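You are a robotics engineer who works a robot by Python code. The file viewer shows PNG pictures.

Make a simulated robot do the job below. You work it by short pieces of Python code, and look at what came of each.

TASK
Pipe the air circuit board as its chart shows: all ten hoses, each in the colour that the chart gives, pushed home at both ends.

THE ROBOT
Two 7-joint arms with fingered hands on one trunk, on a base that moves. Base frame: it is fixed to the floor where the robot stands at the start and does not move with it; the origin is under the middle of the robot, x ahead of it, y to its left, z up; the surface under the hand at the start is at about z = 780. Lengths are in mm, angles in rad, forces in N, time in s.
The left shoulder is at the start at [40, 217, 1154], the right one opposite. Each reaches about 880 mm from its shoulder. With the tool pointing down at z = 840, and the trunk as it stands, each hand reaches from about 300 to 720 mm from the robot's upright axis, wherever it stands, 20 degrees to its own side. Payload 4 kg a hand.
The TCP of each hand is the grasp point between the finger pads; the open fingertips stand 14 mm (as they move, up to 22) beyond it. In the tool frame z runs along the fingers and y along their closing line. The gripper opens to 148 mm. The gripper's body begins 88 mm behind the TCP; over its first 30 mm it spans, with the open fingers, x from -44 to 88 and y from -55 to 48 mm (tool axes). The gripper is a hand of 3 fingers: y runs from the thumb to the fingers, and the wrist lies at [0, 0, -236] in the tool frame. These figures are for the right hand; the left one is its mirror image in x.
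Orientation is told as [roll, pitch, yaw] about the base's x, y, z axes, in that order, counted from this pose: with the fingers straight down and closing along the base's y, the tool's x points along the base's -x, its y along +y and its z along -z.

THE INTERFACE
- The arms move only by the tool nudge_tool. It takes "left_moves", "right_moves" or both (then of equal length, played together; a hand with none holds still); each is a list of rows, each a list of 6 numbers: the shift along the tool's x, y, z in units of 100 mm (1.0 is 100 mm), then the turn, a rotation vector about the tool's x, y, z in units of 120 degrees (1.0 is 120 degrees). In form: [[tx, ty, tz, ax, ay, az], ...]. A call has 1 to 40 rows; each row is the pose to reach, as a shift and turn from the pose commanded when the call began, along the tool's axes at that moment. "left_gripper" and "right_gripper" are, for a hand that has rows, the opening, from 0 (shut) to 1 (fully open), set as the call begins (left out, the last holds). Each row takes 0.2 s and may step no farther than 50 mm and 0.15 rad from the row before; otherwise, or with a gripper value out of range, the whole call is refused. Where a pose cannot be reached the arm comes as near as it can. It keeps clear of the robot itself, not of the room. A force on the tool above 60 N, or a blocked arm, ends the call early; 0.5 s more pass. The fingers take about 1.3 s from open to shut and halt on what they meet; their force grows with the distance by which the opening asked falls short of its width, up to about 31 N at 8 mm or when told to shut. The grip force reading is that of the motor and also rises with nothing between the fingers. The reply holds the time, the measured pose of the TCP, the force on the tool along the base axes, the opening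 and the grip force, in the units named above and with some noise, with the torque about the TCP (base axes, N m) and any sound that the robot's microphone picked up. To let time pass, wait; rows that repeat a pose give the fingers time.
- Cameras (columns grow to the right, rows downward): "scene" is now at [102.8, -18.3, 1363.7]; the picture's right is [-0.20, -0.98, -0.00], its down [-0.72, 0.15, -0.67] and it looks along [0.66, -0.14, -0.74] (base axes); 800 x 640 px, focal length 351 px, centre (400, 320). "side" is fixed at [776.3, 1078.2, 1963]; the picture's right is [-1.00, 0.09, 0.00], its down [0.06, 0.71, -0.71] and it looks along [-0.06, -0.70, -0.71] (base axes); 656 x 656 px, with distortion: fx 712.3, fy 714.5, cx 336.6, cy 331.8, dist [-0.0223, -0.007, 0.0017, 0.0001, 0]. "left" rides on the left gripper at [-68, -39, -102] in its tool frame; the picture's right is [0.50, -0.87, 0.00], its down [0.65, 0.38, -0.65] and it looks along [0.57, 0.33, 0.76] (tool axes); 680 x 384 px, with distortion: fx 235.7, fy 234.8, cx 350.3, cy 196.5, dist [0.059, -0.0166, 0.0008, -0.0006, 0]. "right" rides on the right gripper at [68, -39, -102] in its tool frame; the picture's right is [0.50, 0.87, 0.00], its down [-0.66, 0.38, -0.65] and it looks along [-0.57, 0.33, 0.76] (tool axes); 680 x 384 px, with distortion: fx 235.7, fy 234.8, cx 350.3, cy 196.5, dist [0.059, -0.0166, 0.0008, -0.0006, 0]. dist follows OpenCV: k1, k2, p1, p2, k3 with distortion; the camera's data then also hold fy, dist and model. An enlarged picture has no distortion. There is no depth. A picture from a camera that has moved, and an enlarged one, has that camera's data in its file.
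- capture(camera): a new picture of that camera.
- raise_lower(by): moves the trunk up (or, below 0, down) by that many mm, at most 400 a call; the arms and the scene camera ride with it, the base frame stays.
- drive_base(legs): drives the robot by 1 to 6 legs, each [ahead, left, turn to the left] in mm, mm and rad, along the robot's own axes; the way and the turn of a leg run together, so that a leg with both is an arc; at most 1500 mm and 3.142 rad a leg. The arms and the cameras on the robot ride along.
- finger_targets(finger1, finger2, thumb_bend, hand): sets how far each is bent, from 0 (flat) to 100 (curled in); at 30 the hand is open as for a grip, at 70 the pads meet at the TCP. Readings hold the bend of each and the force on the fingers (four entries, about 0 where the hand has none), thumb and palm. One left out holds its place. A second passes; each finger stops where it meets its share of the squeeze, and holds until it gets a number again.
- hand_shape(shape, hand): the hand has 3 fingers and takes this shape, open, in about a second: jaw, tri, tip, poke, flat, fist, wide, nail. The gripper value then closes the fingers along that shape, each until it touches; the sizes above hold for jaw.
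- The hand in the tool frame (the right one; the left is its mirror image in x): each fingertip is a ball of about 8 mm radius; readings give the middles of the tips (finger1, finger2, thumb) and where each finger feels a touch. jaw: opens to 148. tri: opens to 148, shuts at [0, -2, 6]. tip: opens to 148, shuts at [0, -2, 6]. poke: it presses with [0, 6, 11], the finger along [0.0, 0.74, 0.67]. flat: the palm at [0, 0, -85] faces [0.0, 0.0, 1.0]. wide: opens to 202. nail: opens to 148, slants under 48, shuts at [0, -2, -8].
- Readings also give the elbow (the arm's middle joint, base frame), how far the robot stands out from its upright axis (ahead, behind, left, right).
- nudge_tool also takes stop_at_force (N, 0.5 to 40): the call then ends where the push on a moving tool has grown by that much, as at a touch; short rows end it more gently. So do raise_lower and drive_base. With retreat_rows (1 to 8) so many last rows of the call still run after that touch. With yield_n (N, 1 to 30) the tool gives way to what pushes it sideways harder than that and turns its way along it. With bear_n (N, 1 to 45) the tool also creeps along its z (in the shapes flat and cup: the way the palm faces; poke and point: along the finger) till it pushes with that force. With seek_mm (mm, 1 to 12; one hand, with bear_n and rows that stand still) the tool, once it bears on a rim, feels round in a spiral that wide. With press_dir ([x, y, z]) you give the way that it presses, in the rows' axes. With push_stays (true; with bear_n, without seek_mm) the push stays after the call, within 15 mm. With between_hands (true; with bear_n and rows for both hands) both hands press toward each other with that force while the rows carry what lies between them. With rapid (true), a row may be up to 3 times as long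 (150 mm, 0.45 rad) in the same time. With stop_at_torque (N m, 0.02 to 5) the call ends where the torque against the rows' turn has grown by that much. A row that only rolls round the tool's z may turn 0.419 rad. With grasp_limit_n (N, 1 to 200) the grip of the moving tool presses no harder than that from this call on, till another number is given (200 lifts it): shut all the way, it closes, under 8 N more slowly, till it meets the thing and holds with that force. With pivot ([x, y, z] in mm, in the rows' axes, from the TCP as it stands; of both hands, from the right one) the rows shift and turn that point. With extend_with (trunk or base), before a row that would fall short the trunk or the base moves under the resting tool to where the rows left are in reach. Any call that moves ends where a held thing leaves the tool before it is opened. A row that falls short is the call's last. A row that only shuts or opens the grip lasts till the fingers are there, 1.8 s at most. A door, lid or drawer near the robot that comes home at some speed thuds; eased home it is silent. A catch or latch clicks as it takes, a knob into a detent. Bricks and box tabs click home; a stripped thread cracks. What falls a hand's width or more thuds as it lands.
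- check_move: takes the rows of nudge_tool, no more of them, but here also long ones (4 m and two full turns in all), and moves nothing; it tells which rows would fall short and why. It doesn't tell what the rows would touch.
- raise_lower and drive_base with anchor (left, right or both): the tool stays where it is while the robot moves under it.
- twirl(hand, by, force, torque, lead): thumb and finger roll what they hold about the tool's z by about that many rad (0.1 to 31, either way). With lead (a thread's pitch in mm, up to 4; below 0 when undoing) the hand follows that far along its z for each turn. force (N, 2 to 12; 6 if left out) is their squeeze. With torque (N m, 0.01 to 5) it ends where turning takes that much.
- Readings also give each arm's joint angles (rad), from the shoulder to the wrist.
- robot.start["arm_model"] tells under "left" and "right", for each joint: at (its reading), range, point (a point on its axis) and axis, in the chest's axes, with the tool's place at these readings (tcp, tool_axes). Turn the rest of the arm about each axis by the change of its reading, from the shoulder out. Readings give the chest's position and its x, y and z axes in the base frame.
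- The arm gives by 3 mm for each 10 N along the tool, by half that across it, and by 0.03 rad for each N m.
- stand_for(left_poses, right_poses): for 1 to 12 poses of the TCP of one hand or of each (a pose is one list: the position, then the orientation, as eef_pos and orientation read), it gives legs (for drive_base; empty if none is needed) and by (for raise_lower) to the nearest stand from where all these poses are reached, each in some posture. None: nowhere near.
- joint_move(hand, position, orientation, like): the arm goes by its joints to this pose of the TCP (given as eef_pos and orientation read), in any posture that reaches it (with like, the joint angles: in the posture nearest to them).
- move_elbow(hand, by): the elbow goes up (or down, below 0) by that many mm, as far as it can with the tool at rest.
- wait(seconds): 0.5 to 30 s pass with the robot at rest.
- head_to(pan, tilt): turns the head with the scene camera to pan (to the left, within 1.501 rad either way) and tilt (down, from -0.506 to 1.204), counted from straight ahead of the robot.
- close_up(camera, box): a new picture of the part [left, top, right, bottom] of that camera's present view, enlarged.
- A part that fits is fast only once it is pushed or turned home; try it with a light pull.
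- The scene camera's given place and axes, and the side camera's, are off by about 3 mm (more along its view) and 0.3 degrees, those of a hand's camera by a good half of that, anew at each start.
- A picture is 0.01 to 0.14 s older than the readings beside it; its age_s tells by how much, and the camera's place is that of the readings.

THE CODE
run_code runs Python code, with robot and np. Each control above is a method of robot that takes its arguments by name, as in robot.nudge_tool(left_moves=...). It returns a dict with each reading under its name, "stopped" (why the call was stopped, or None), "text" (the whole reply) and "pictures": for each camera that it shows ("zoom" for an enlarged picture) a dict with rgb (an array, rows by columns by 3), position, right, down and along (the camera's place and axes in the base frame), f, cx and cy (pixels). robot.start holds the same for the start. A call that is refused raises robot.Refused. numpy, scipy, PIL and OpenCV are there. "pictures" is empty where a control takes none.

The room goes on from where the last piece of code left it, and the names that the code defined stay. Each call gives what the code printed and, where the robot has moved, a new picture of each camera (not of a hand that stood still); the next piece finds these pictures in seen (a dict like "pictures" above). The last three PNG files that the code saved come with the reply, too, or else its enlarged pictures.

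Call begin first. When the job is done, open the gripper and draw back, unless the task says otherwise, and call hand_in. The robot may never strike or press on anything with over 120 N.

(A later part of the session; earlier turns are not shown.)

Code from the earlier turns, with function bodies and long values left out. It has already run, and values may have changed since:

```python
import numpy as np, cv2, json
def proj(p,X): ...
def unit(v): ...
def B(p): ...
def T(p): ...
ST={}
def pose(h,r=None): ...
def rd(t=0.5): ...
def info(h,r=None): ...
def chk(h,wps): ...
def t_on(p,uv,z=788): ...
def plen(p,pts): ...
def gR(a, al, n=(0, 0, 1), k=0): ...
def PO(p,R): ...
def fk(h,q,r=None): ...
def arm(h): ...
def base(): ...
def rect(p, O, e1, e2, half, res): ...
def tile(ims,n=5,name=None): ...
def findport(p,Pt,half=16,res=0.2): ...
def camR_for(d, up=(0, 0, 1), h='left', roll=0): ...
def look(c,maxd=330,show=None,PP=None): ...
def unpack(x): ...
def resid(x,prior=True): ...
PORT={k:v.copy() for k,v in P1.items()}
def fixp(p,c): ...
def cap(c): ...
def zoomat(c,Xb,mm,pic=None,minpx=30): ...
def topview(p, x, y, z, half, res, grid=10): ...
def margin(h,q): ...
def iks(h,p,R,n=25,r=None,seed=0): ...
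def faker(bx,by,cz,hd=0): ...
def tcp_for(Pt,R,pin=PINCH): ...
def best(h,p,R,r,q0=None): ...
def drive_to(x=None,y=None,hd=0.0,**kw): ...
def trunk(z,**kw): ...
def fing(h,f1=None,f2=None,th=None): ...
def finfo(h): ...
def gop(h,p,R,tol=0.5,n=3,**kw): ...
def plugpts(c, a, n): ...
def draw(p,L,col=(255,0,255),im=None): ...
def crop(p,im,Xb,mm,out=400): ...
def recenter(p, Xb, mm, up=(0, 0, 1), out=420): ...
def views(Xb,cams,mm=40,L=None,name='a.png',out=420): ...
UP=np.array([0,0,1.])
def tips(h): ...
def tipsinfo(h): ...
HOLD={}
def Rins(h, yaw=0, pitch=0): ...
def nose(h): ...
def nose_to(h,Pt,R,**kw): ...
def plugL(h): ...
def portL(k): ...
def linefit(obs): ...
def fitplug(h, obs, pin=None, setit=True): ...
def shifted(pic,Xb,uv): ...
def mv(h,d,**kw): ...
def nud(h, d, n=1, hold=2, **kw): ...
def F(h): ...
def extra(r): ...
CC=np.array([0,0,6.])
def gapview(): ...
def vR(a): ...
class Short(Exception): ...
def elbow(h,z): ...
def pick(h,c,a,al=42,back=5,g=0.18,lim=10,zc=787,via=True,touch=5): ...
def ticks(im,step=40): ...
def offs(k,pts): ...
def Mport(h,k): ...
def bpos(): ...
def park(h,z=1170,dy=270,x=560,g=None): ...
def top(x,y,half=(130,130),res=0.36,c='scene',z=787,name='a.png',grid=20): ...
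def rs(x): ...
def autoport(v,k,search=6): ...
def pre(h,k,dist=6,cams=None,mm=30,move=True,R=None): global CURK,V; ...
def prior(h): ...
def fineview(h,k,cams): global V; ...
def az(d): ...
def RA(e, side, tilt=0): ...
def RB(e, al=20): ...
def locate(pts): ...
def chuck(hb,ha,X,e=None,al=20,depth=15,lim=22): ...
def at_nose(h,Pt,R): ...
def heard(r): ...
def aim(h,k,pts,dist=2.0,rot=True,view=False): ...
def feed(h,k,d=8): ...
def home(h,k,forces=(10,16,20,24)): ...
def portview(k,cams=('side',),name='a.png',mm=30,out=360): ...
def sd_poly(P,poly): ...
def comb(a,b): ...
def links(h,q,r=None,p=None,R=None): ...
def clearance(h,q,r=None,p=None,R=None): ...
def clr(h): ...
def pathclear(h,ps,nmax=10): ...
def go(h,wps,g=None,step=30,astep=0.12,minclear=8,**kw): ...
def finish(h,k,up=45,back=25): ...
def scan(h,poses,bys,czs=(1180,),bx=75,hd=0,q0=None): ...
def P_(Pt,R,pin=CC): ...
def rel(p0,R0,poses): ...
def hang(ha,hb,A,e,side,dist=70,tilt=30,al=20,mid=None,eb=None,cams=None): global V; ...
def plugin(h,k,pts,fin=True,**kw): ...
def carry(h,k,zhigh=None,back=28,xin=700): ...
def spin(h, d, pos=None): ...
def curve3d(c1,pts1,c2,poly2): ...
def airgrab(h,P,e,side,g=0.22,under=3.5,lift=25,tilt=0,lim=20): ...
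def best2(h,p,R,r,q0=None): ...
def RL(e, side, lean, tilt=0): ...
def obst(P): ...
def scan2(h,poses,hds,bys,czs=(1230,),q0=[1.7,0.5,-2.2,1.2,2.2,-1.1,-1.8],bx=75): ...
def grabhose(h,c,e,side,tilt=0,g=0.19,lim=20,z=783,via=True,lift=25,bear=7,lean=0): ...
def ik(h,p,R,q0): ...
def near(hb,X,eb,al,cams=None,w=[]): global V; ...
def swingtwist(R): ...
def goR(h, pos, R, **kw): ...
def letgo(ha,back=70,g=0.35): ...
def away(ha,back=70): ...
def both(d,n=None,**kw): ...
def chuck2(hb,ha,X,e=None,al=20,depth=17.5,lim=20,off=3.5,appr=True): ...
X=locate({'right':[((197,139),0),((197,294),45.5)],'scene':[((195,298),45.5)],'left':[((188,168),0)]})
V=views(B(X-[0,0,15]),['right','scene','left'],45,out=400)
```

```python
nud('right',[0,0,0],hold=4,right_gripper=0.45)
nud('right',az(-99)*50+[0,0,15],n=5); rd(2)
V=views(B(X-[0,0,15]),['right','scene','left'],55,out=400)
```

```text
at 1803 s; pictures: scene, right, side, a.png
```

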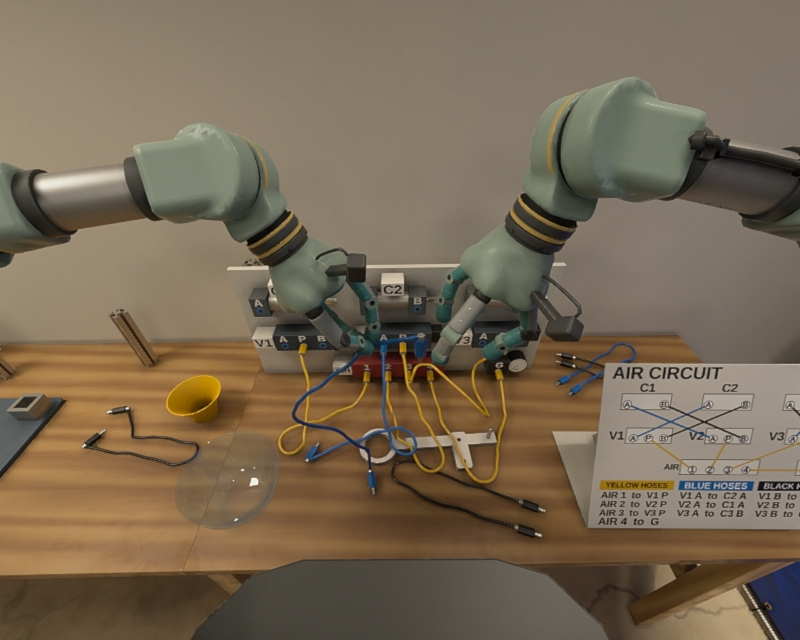

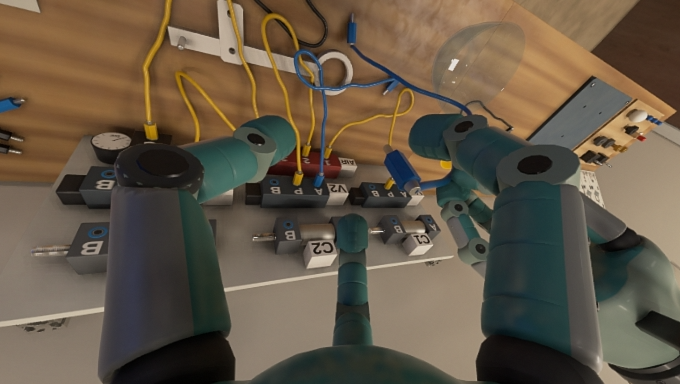

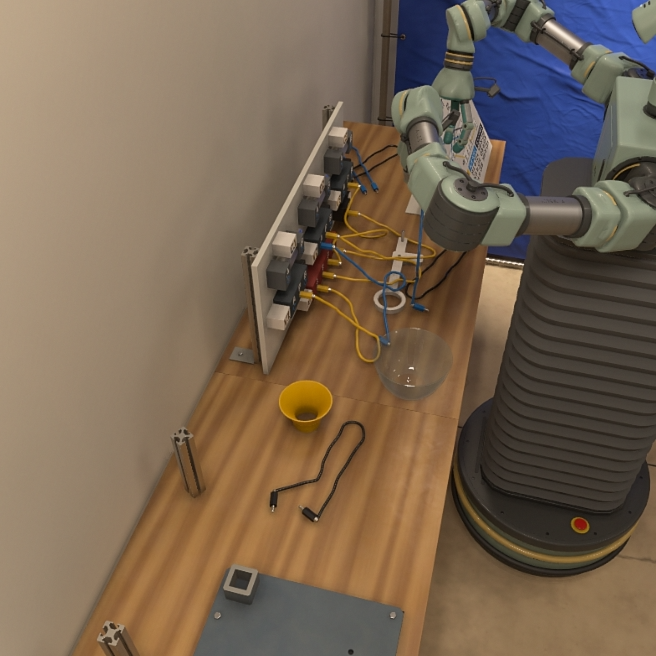

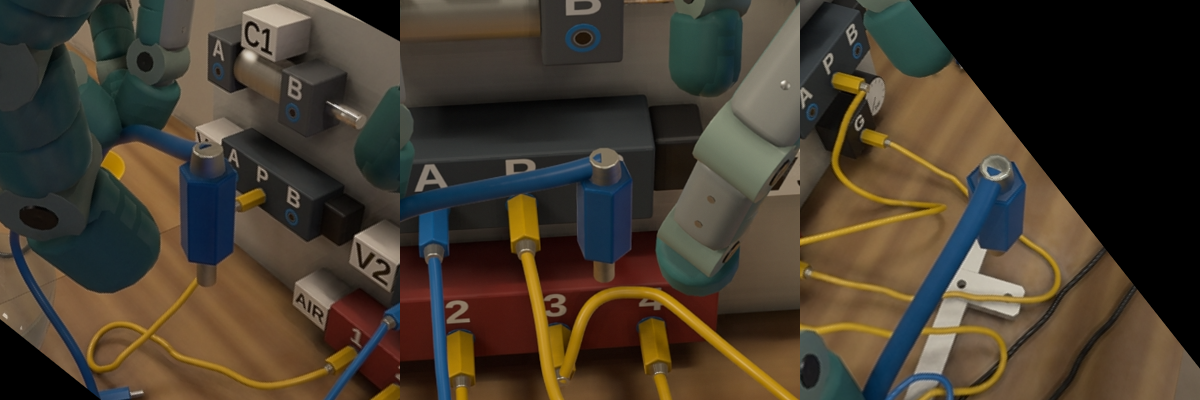

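```python
X=locate({'right':[((207,149),0),((206,281),45.5)],'scene':[((205,157),0),((204,277),45.5)],'left':[((196,169),0)]})
chuck2('right','left',X,al=30,off=-2)
rd(2); finfo('right'); V=views(B(nose('right')+[0,0,20]),['right','scene','left'],45,out=400)
```

```text
ferrule top [ 510.18  -72.97 1165.29] res 1.2
hose azimuth -98 dist 75.0 dz 17.0
right bend [66.0, 70.0, 69.0] tips [[14.3, 5.9, 5.1], [-8.8, 3.8, 4.7], [-0.6, -5.9, 4.2]] ff [19.7, 16.1, 0.1, 0.1, 14.3, 0.1] gf 20.6 [('right_touch', [[10.2, 6.9, 4.7], [-2.9, 4.5, 4.9], [1.1, -0.7, 5.0]])]
right bend [66.0, 70.0, 69.0] tips [[14.8, 7.0, 5.0], [-8.8, 3.8, 4.7], [-0.6, -5.9, 4.2]] ff [21.5, 17.2, 0.1, 0.0, 11.8, 0.1] gf 20.2 [('right_touch', [[9.2, 6.8, 4.4], [-2.9, 3.7, 5.2], [1.6, -0.7, 4.8]])]
at 1814 s; pictures: scene, right, side, a.png
```

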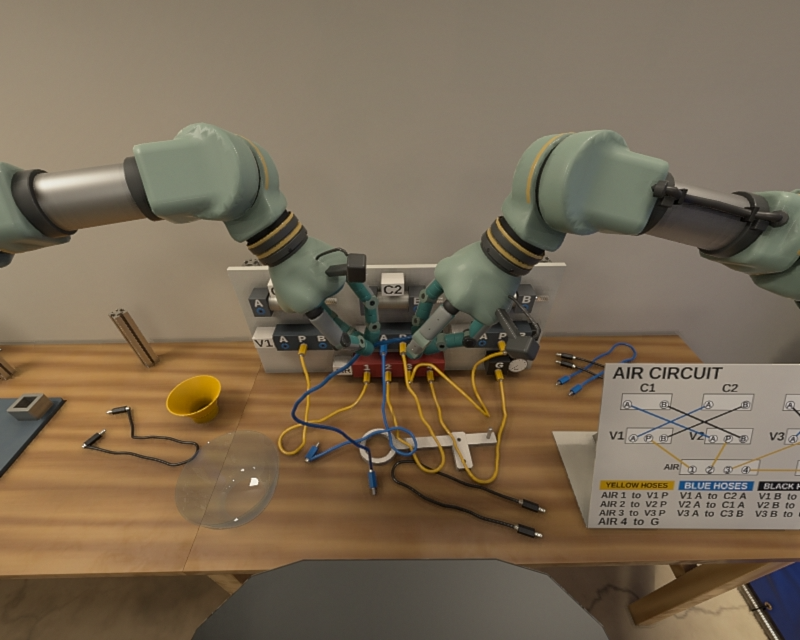

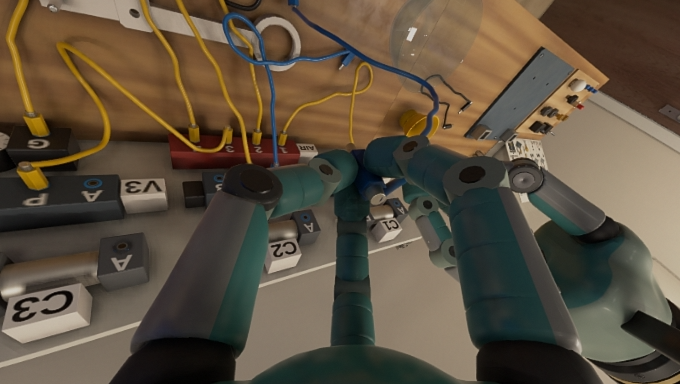

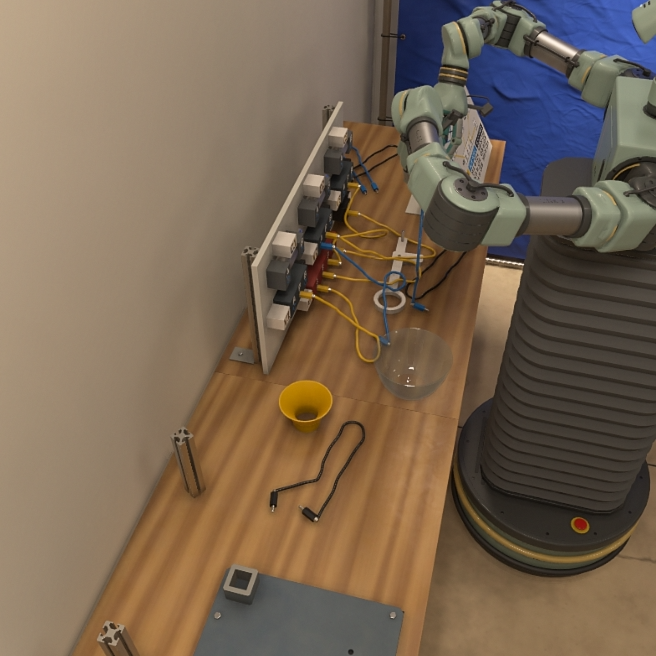

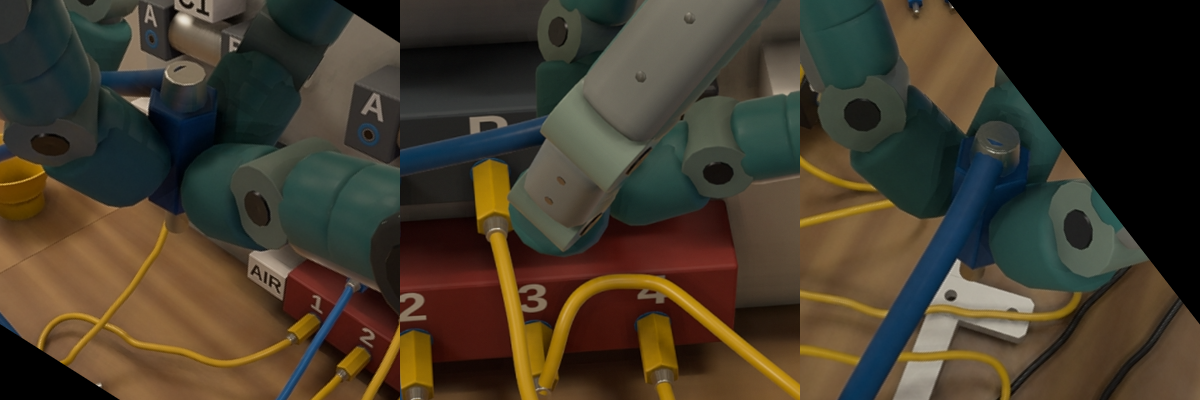

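```python
nud('right',[0,0,0],hold=6,right_gripper=0.33); rd(1)
e=-98; R=RB(e,22); C=X-[0,0,17.5]-az(e)*1.0
gop('right',tcp_for(C,R,CC),R,tol=0.8,n=1,step=5); rd(1)
fing('right',th=65); finfo('right')
V=views(B(X-[0,0,15]),['right','scene','left'],45,out=400)
```

```text
right bend [57.0, 57.0, 65.0] tips [[29.0, 16.9, 5.3], [-28.2, 17.2, 6.7], [0.3, -17.1, 6.3]] ff [0.0, 0.0, 0.1, 0.0, 0.1, 0.0] gf 0.1 []
at 1821 s; pictures: scene, right, side, a.png
```

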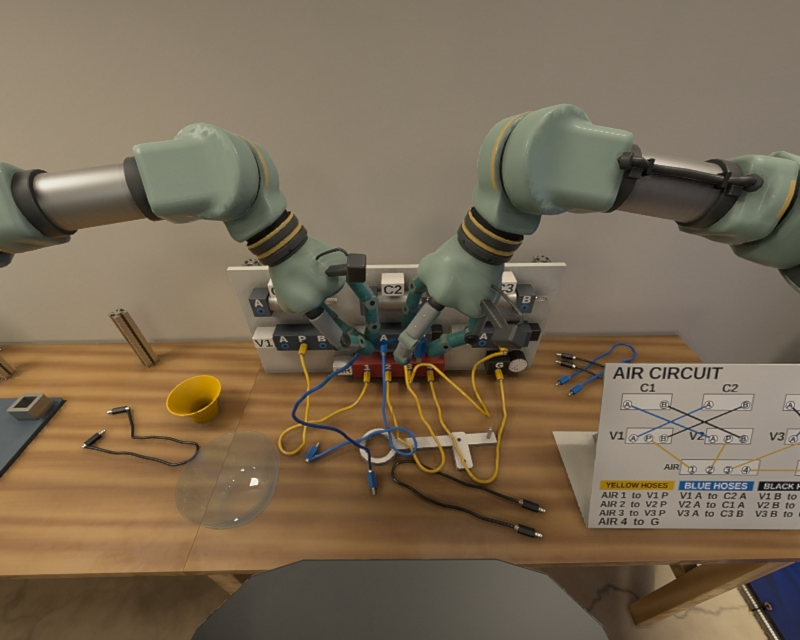

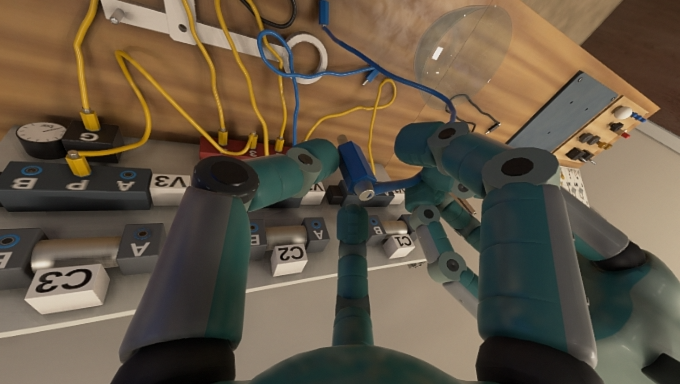

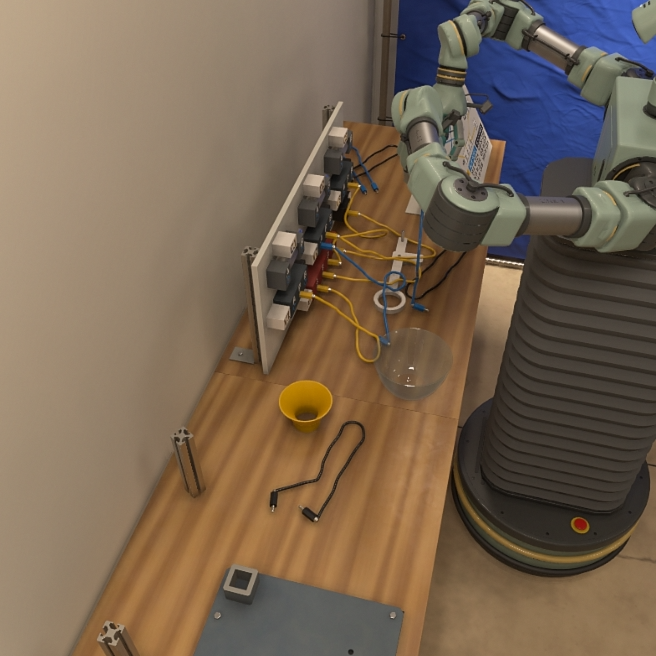

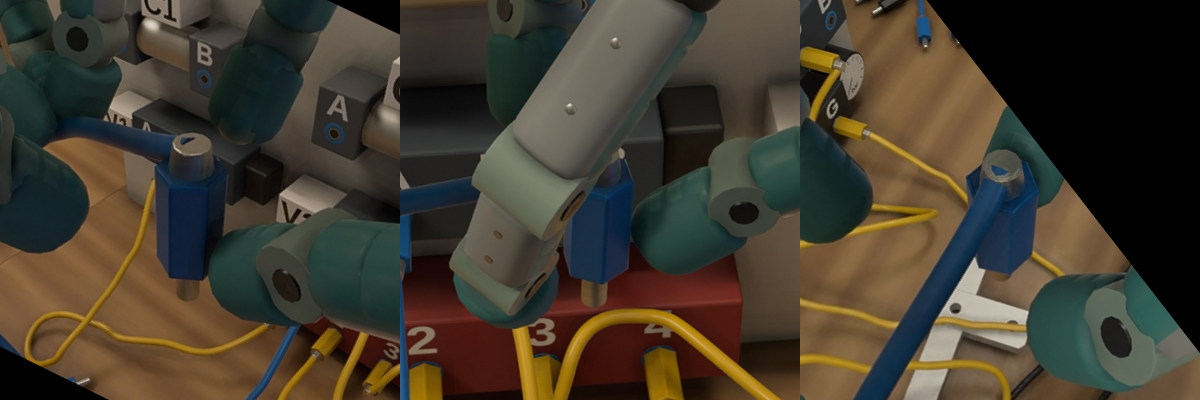

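```python
fing('right',63,63,66); finfo('right')
fing('right',74,74,67); finfo('right'); rd(2); finfo('right')
V=views(B(X-[0,0,15]),['right','scene','left'],45,out=400)
```

```text
right bend [63.0, 62.0, 66.0] tips [[17.9, 10.4, 5.7], [-19.0, 10.7, 5.6], [0.4, -15.3, 5.7]] ff [0.1, 0.0, 0.1, 0.0, 0.1, 0.0] gf 0.2 []
right bend [67.0, 68.0, 67.0] tips [[10.9, 6.0, 6.2], [-11.1, 5.9, 5.4], [-0.5, -14.6, 5.8]] ff [5.5, 5.9, 0.1, 0.1, 3.5, 0.0] gf 7.1 [('right_touch', [[5.8, 2.6, 5.3], [-6.4, 2.3, 4.5], [0.2, -7.4, 7.8]])]
right bend [67.0, 68.0, 67.0] tips [[10.9, 6.0, 6.2], [-11.2, 5.0, 6.5], [-0.5, -14.6, 5.8]] ff [5.8, 6.0, 0.0, 0.0, 3.9, 0.0] gf 7.7 [('right_touch', [[5.9, 3.0, 4.9], [-6.0, 2.1, 5.0], [-0.4, -7.9, 8.6]])]
at 1825 s; pictures: scene, right, side, a.png
```

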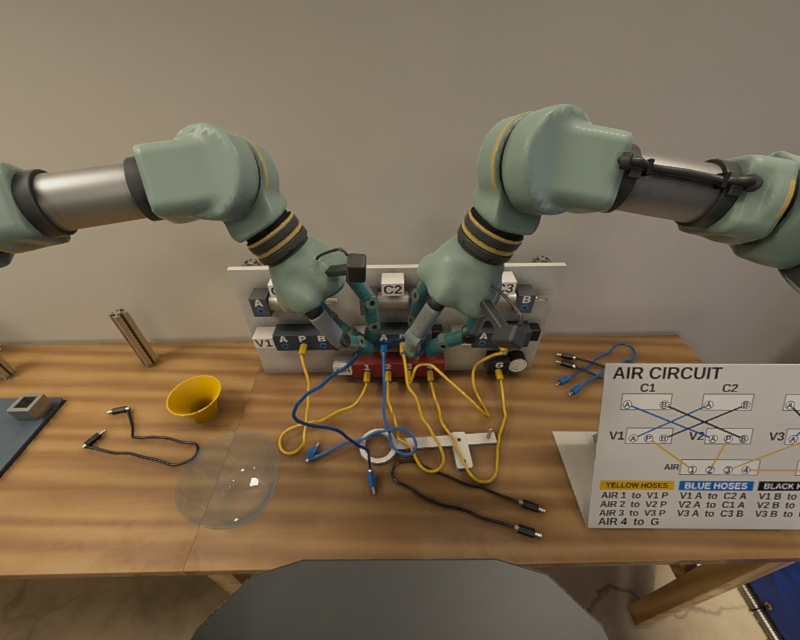

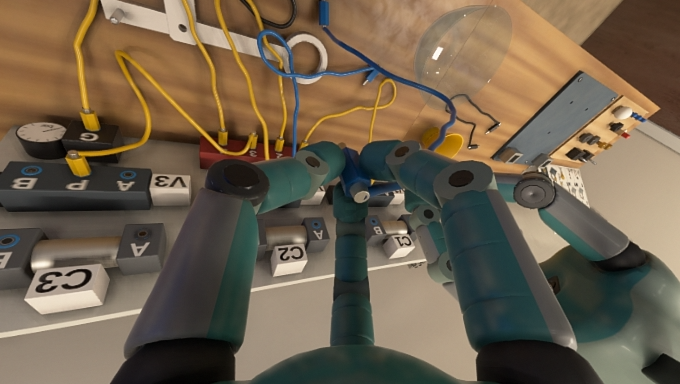

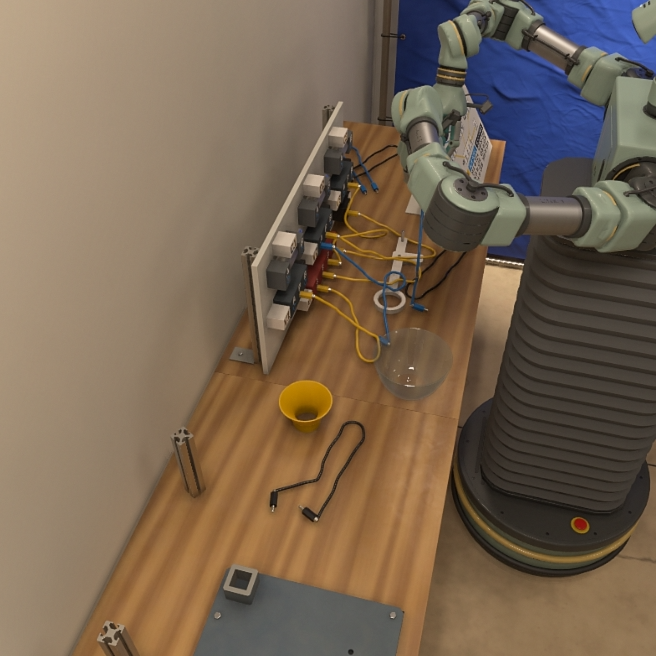

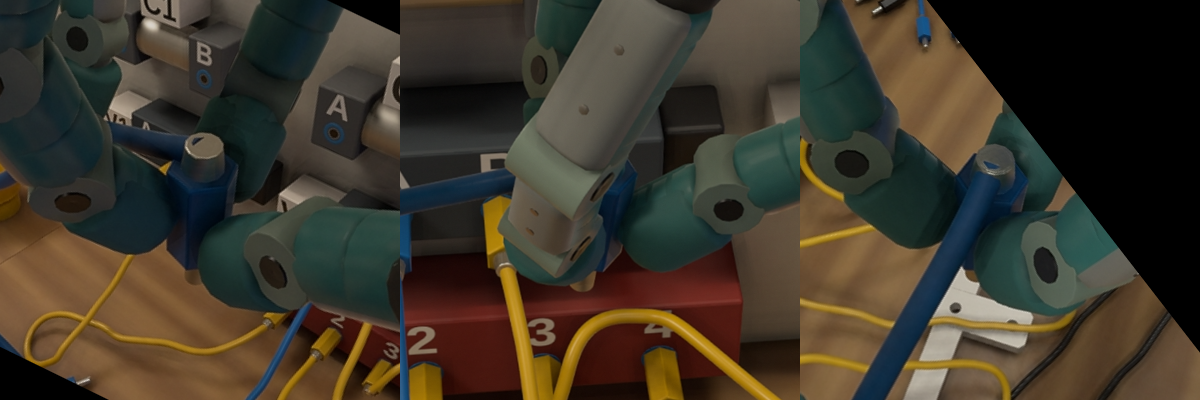

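```python
nud('right',[0,0,0],hold=6,right_gripper=0.0,grasp_limit_n=20); finfo('right'); rd(3); finfo('right')
V=views(B(X-[0,0,15]),['right','scene','left'],45,out=400)
```

```text
right bend [68.0, 68.0, 67.0] tips [[9.0, 6.3, 4.8], [-9.6, 5.3, 4.6], [-0.9, -10.7, 5.0]] ff [18.4, 17.8, 0.0, 0.0, 17.0, 0.0] gf 20.2 [('right_touch', [[5.9, 4.8, 4.3], [-5.7, 2.2, 4.6], [-0.7, -6.8, 5.7]])]
right bend [68.0, 68.0, 67.0] tips [[9.0, 6.3, 4.8], [-9.6, 5.3, 4.6], [-0.9, -10.7, 5.0]] ff [18.6, 19.2, 0.0, 0.0, 16.3, 0.0] gf 20.2 [('right_touch', [[6.2, 3.7, 4.5], [-5.5, 3.5, 4.8], [0.1, -6.4, 6.0]])]
at 1831 s; pictures: scene, side, a.png
```

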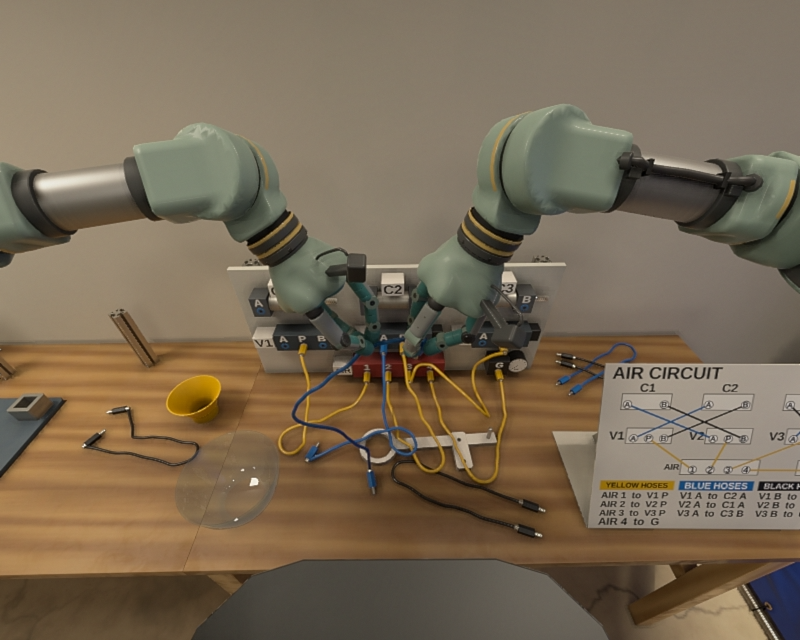

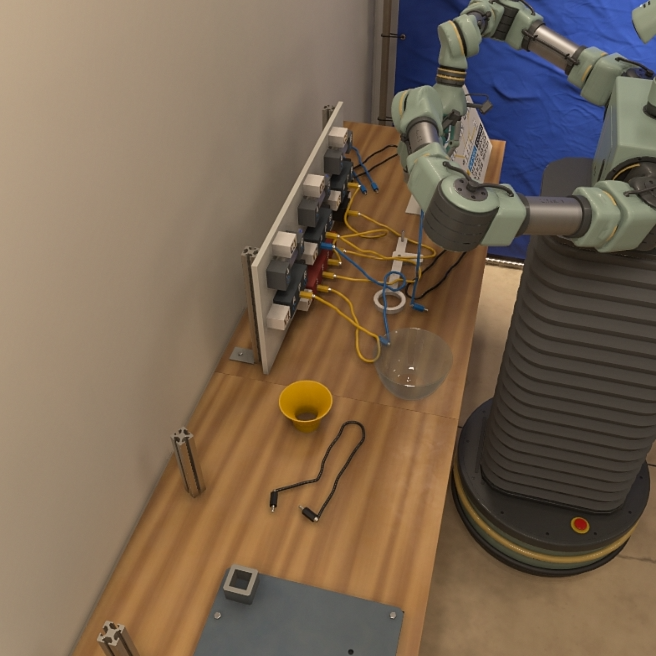

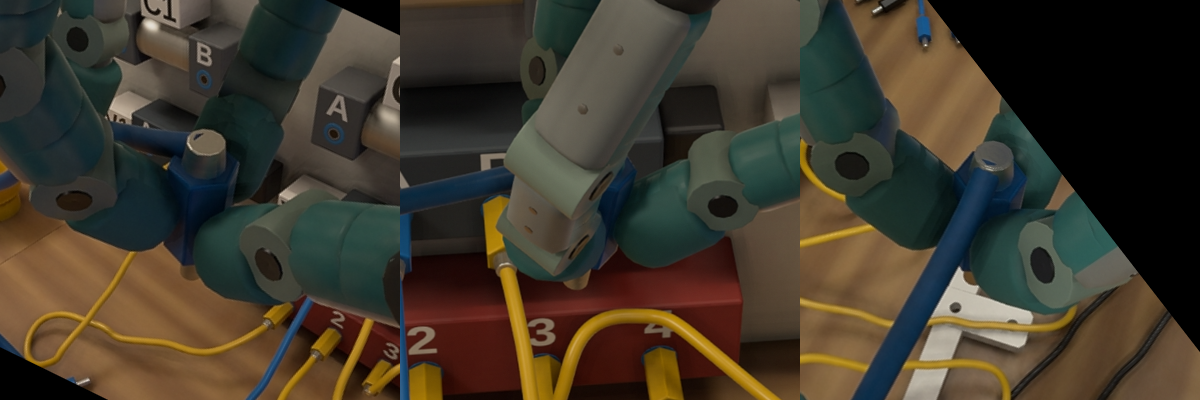

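```python
def chuck3(hb,ha,X,e=None,al=22,depth=17.5,lim=20,off=1.0,appr=True):
    A=T(pose(ha)[0]); d=X-A
    if e is None: e=np.degrees(np.arctan2(d[1],d[0]))
    print('hose azimuth',round(e),'dist',np.linalg.norm(d[:2]).round(),'dz',d[2].round())
    R=RB(e,al); C=X-[0,0,depth]-az(e)*off
    if appr: go(hb,[(tcp_for(C+az(e)*45+[0,0,12],R,CC),R)],g=0.33,quiet=True)
    go(hb,[(tcp_for(C,R,CC),R)],step=10,quiet=True); gop(hb,tcp_for(C,R,CC),R,tol=0.8,n=1)
    fing(hb,62,62,65); fing(hb,74,74,67); finfo(hb)
    r=nud(hb,[0,0,0],hold=6,**{hb+'_gripper':0.0},grasp_limit_n=lim); r=rd(1.5); finfo(hb)
    ff=r[hb+'_finger forces']
    HOLD[hb]=dict(ax=unit([0,-0.18,0.98]),nose=np.array([0,-4,32.]))
    if min(ff[0],ff[1],ff[4])<4: raise Short('not a three-finger hold')
    global V
    V=views(B(X-[0,0,15]),[hb,'scene',ha],45,out=400)
fitplug('right',[(V['right'],(205,141),46),(V['right'],(190,273),0.4),(V['scene'],(176,284),0.4),(V['left'],(192,156),46),(V['left'],(171,280),0.4)])
nud('left',[0,0,0],hold=5,left_gripper=0.35); away('left'); finfo('right')
```

```text
nose [-3.29 -5.06 34.84] ax [-0.02 -0.22  0.97] world [ 514.31  -66.28 1119.1 ] [ 0.04  0.15 -0.99] res 1.25
right bend [68.0, 69.0, 67.0] tips [[9.0, 6.3, 4.8], [-9.6, 5.3, 4.6], [-0.4, -12.1, 5.3]] ff [18.1, 18.2, 0.0, 0.0, 17.6, 0.0] gf 20.5 [('right_touch', [[5.3, 3.4, 4.9], [-6.1, 2.8, 4.8], [-0.5, -7.2, 5.9]])]
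at 1838 s; pictures: scene, left, side
```

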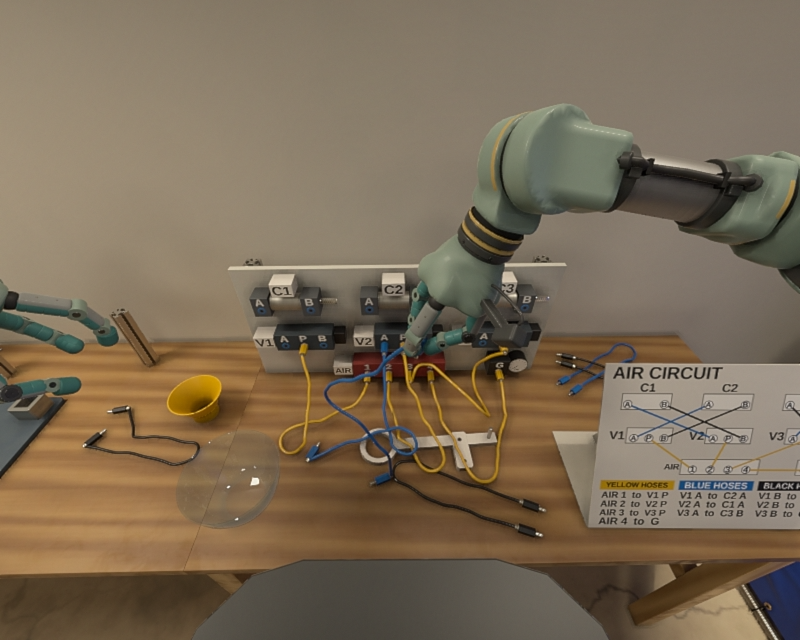

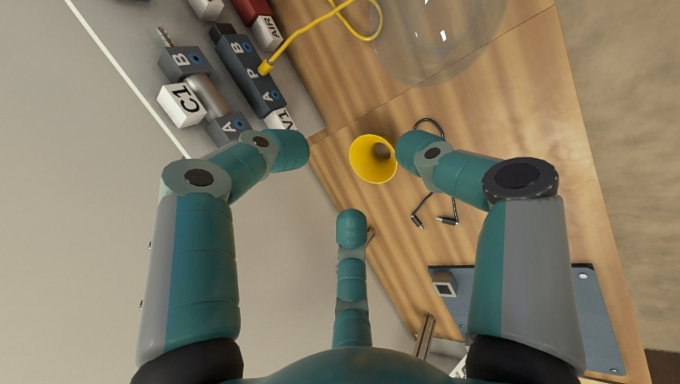

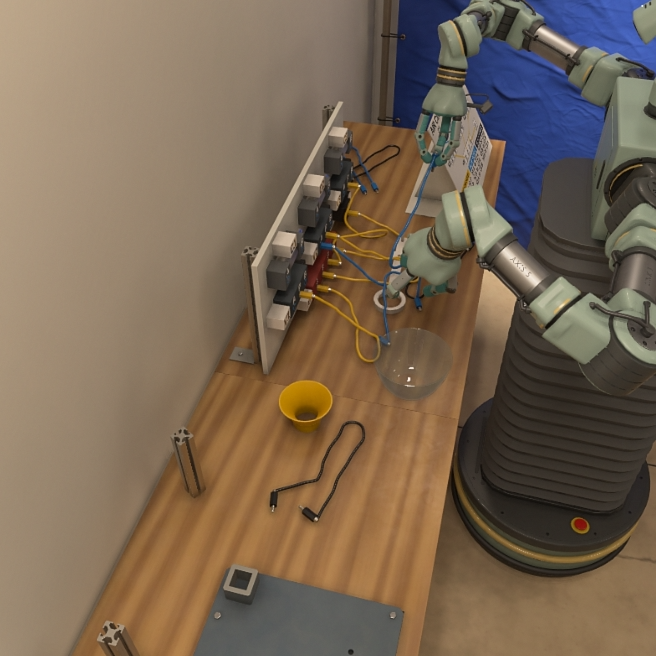

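```python
h='right';k='C2A'; Ri=Rins(h); print(T(Ri[:,2]),T(Ri[:,1]))
scan(h,[at_nose(h,PORT[k]-[28,0,0],Ri),at_nose(h,PORT[k]+[12,0,0],Ri)],[-40,30,100],czs=(1200,1250),q0=np.array(ST['r']['right_joint angles']))
```

```text
[ 0.97 -0.02 -0.23] [-0.22  0.01 -0.97]
right -40 1200 ok m0.43 q7 -0.4 elz 1184 board (131, 'body') | ok m0.43 q7 -0.5 elz 1184 board (91, 'body')
right -40 1250 ok m0.43 q7 -0.4 elz 1183 board (131, 'body') | ok m0.43 q7 -0.6 elz 1185 board (91, 'body')
right 30 1200 ok m0.55 q7 -0.4 elz 1187 board (131, 'body') | ok m0.56 q7 -0.6 elz 1188 board (91, 'body')
right 30 1250 ok m0.56 q7 -0.5 elz 1187 board (131, 'body') | ok m0.58 q7 -0.6 elz 1189 board (91, 'body')
right 100 1200 ok m0.44 q7 -0.5 elz 1185 board (131, 'body') | ok m0.56 q7 -0.6 elz 1187 board (91, 'body')
right 100 1250 ok m0.52 q7 -0.5 elz 1186 board (131, 'body') | ok m0.58 q7 -0.6 elz 1189 board (91, 'body')
at 1838 s; pictures: none, as the robot has not moved
```

```python
carry(h,k); finfo(h); pre(h,k,6,cams=[h,'side'])
```

```text
right q [1.588, -0.08, -2.21, 1.721, 0.916, -2.019, -0.223] elbow [ 475. -204. 1241.] wrist [ 451.   19. 1073.]
right clear {}
right bend [68.0, 69.0, 67.0] tips [[9.0, 6.3, 4.8], [-9.6, 5.3, 4.6], [0.1, -10.9, 5.2]] ff [17.9, 18.4, 0.0, 0.0, 17.4, 0.0] gf 19.8 [('right_touch', [[5.3, 3.9, 5.3], [-6.0, 3.1, 5.2], [0.3, -7.1, 6.3]])]
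right port shift [-8.  8.] 0.64 right port [321. 189.] nose [299. 198.] crimp [ 96. 349.]
side port [ 63. 210.] nose [102. 218.] crimp [456. 276.]
at 1847 s; pictures: scene, right, side, a.png
```

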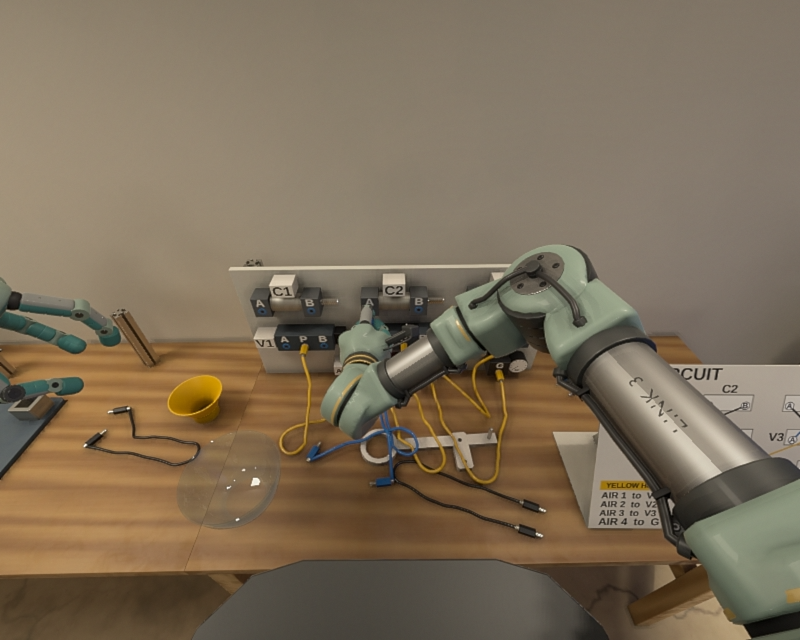

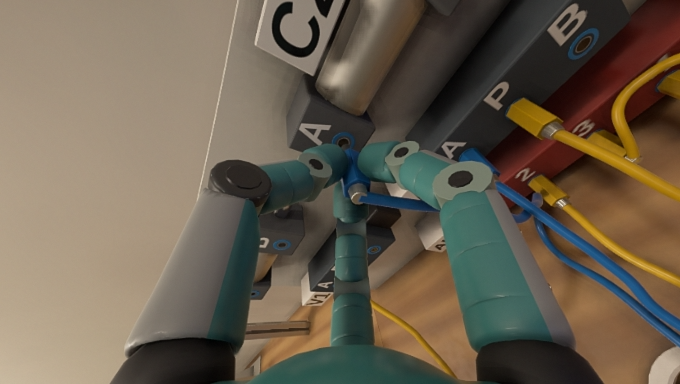

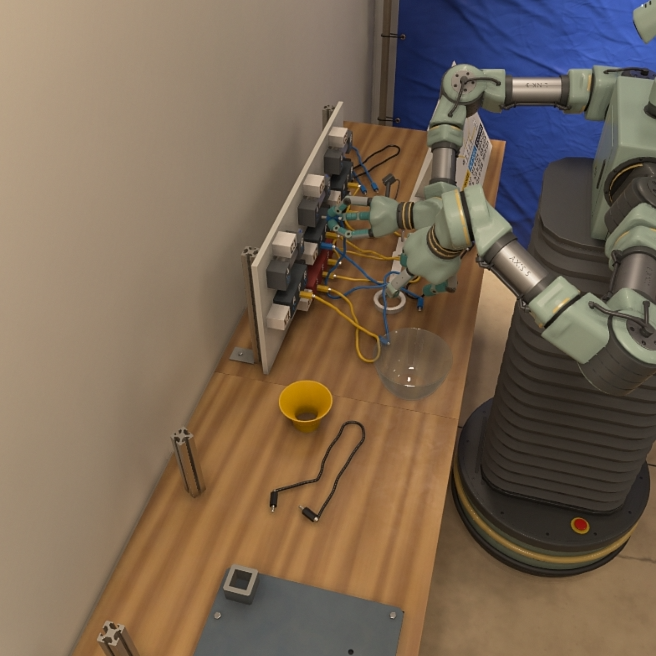

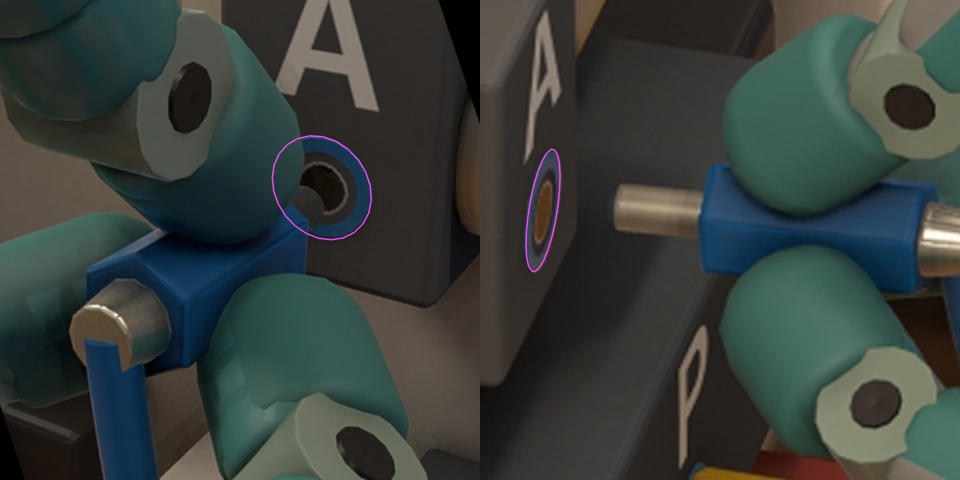

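```python
ok=plugin(h,k,{h:[((305,205),0.4),((102,336),46)],'side':[((136,208),0.4),((222,216),12),((447,239),40)]})
if ok: portview(k,('side',h))
```

```text
nose [-0.7  -4.98 31.51] ax [-0.03 -0.16  0.99] world [ 739.11   11.92 1017.4 ] [ 1.    0.01 -0.07] res 0.59
tool z [ 0.99 -0.04 -0.16]
right clear {}
feed [ 8.   0.3 -0.1] F [-4.5  0.3  0.9] None []
10 [4.2 0.2 0.5] [-6.6  0.2  0.9] [ 0.03 -0.02 -0.03] None []
16 [8.9 1.2 1.1] [-11.8  -0.7   0.8] [ 0.02 -0.02  0.  ] None ['heard: snap']
snap True
pull [ 4.7  2.2 -0.1]
held True F after [ 0.1  0.3 -0.1]
at 1861 s; pictures: scene, right, side, a.png
```

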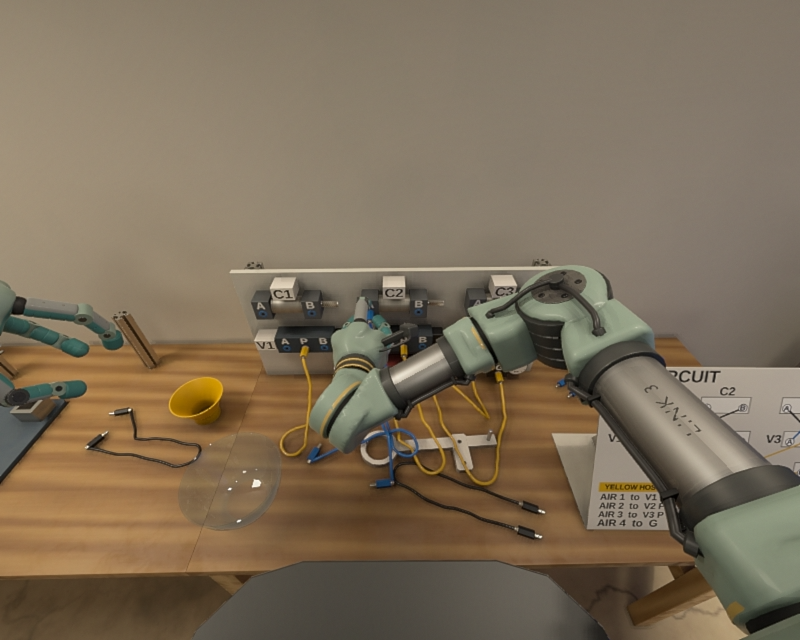

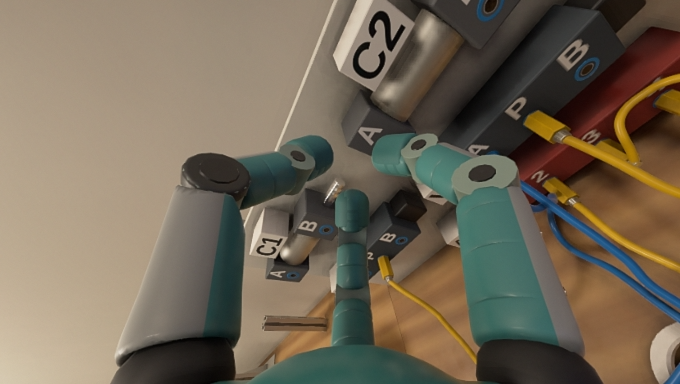

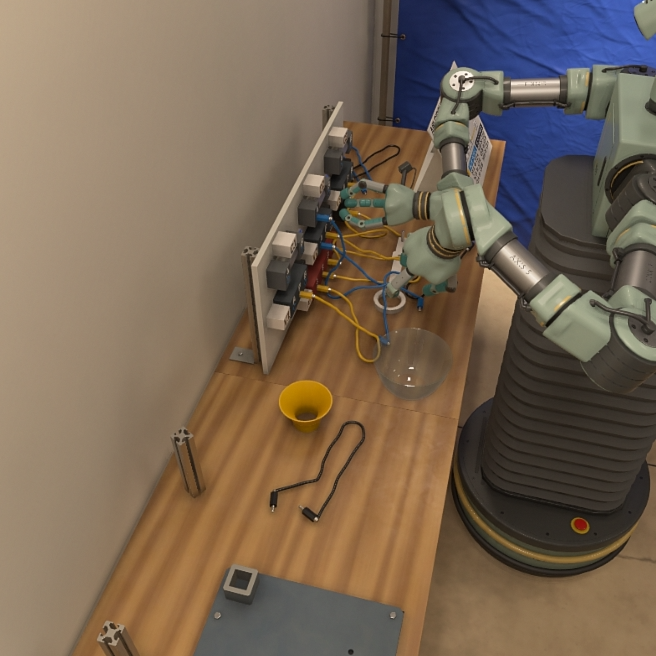

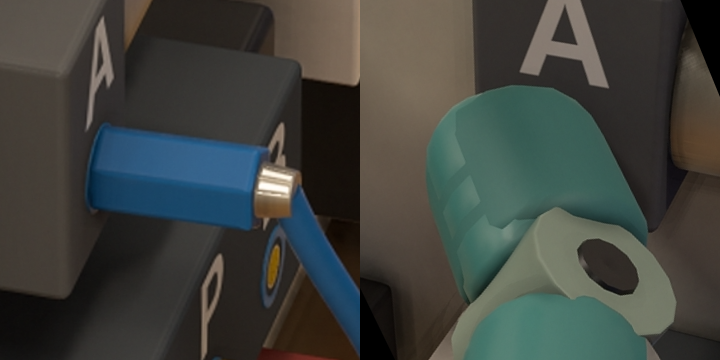

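```python
park('right',z=1190,dy=290,x=540); 
go('left',[(B([480,400,1200]),pose('left')[1])],quiet=True); rd()
top(560,30,half=(190,150),res=0.4,name='a.png')
V=views(B([570,20,830]),['scene','side'],170,out=600,name='b.png')
```

```text
at 1867 s; pictures: scene, right, left, side, a.png, b.png
```

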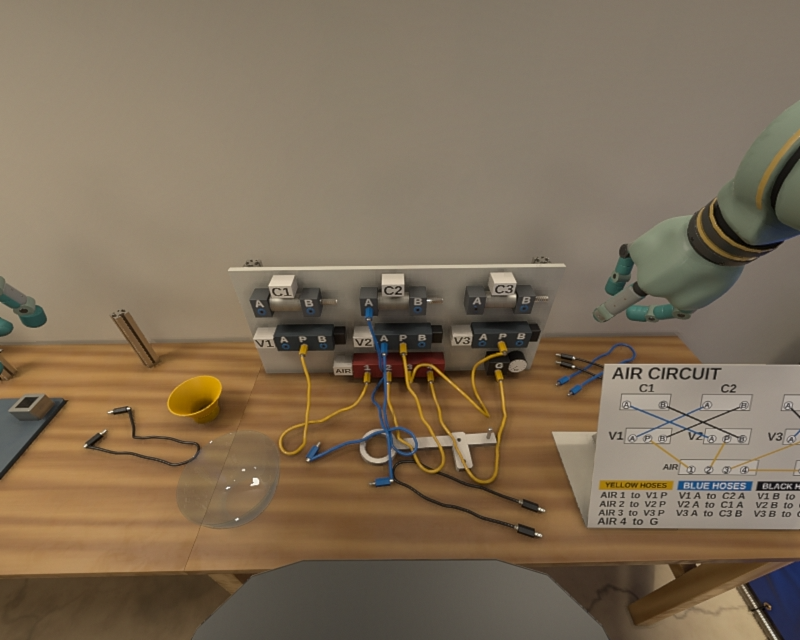

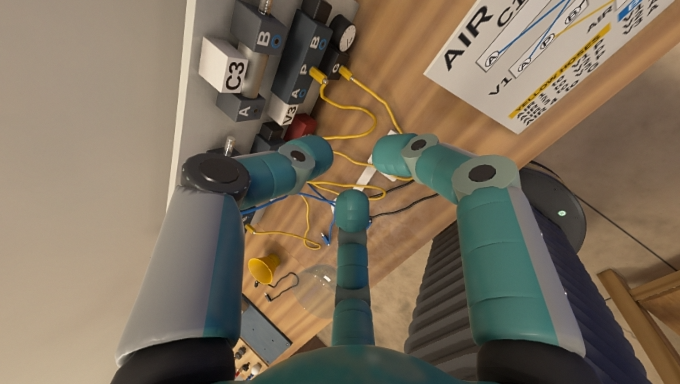

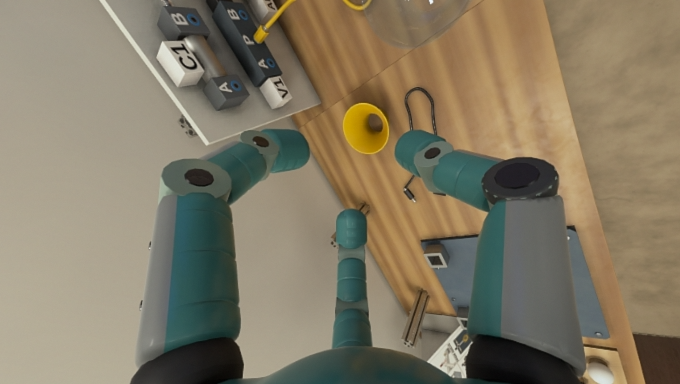

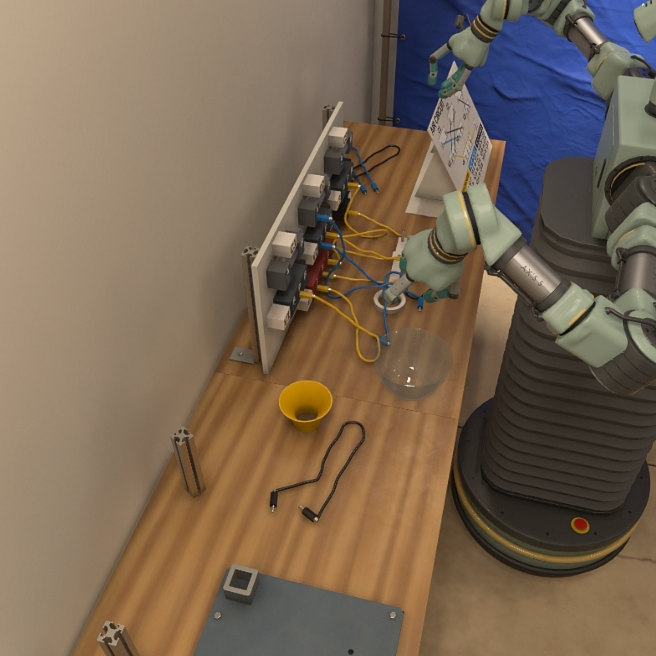

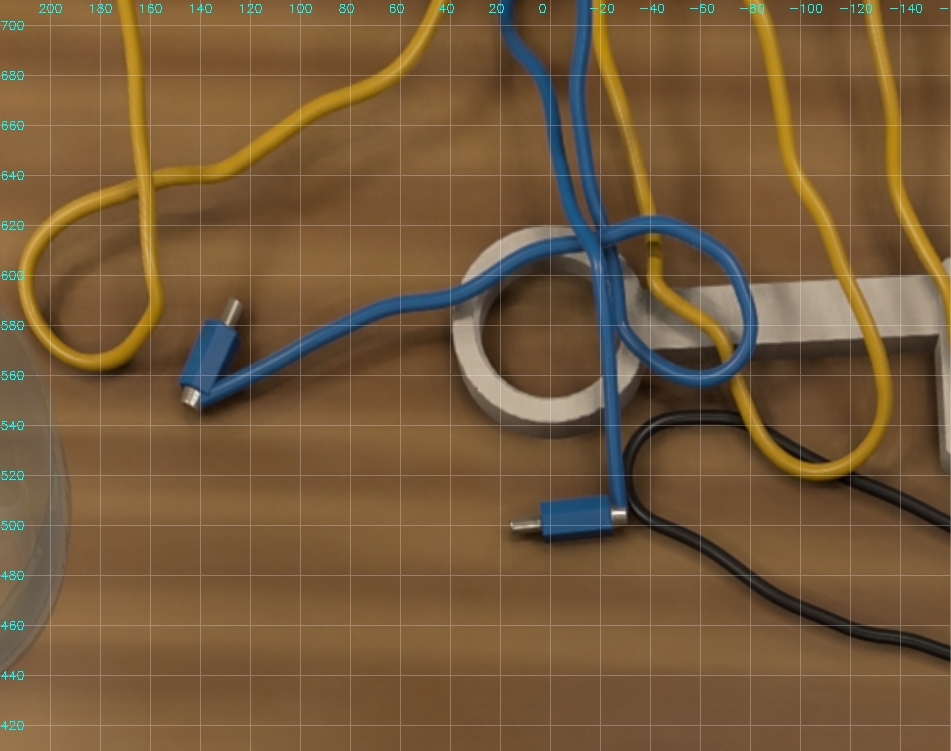

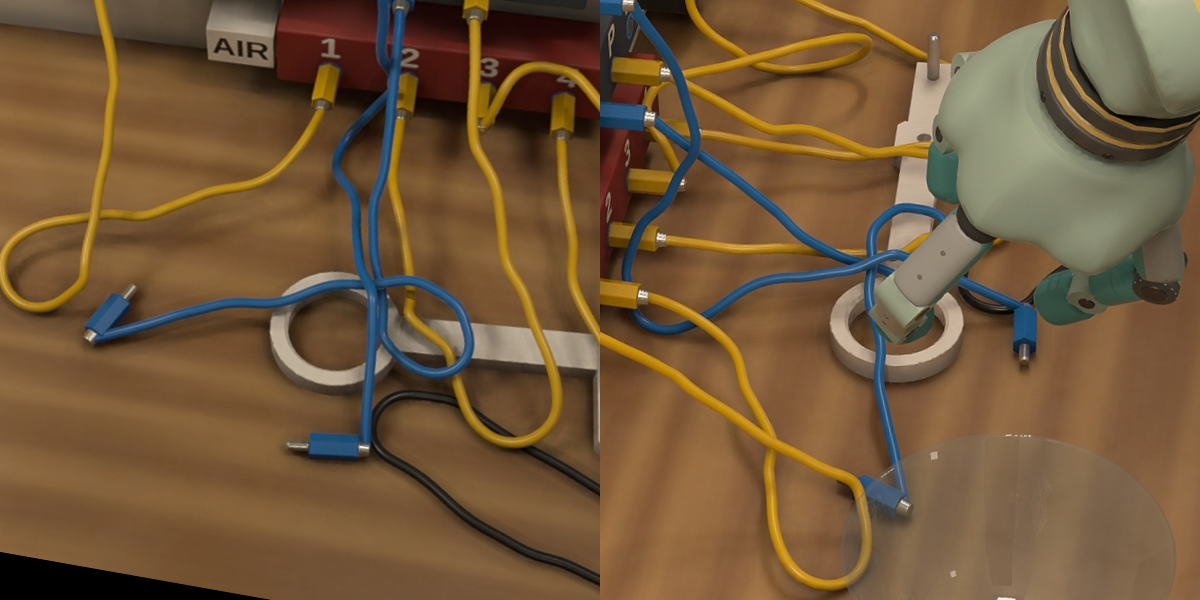

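```python
trunk(1205)
R=RA(92,-1); P=np.array([503,-6,0.])
goR('left',[500,80,1080],R,g=0.22)
go('left',[(tcp_for(P+[0,0,890],R,CC),R)],quiet=True); arm('left'); clr('left'); rd()
top(520,-10,half=(90,80),res=0.22,c='left',grid=10)
```

```text
left q [1.23, 0.344, -1.37, 1.901, 2.051, -2.176, -0.834] elbow [ 456.  268. 1097.] wrist [ 501.   -5. 1138.]
left clear {}
at 1879 s; pictures: scene, right, left, side, a.png
```

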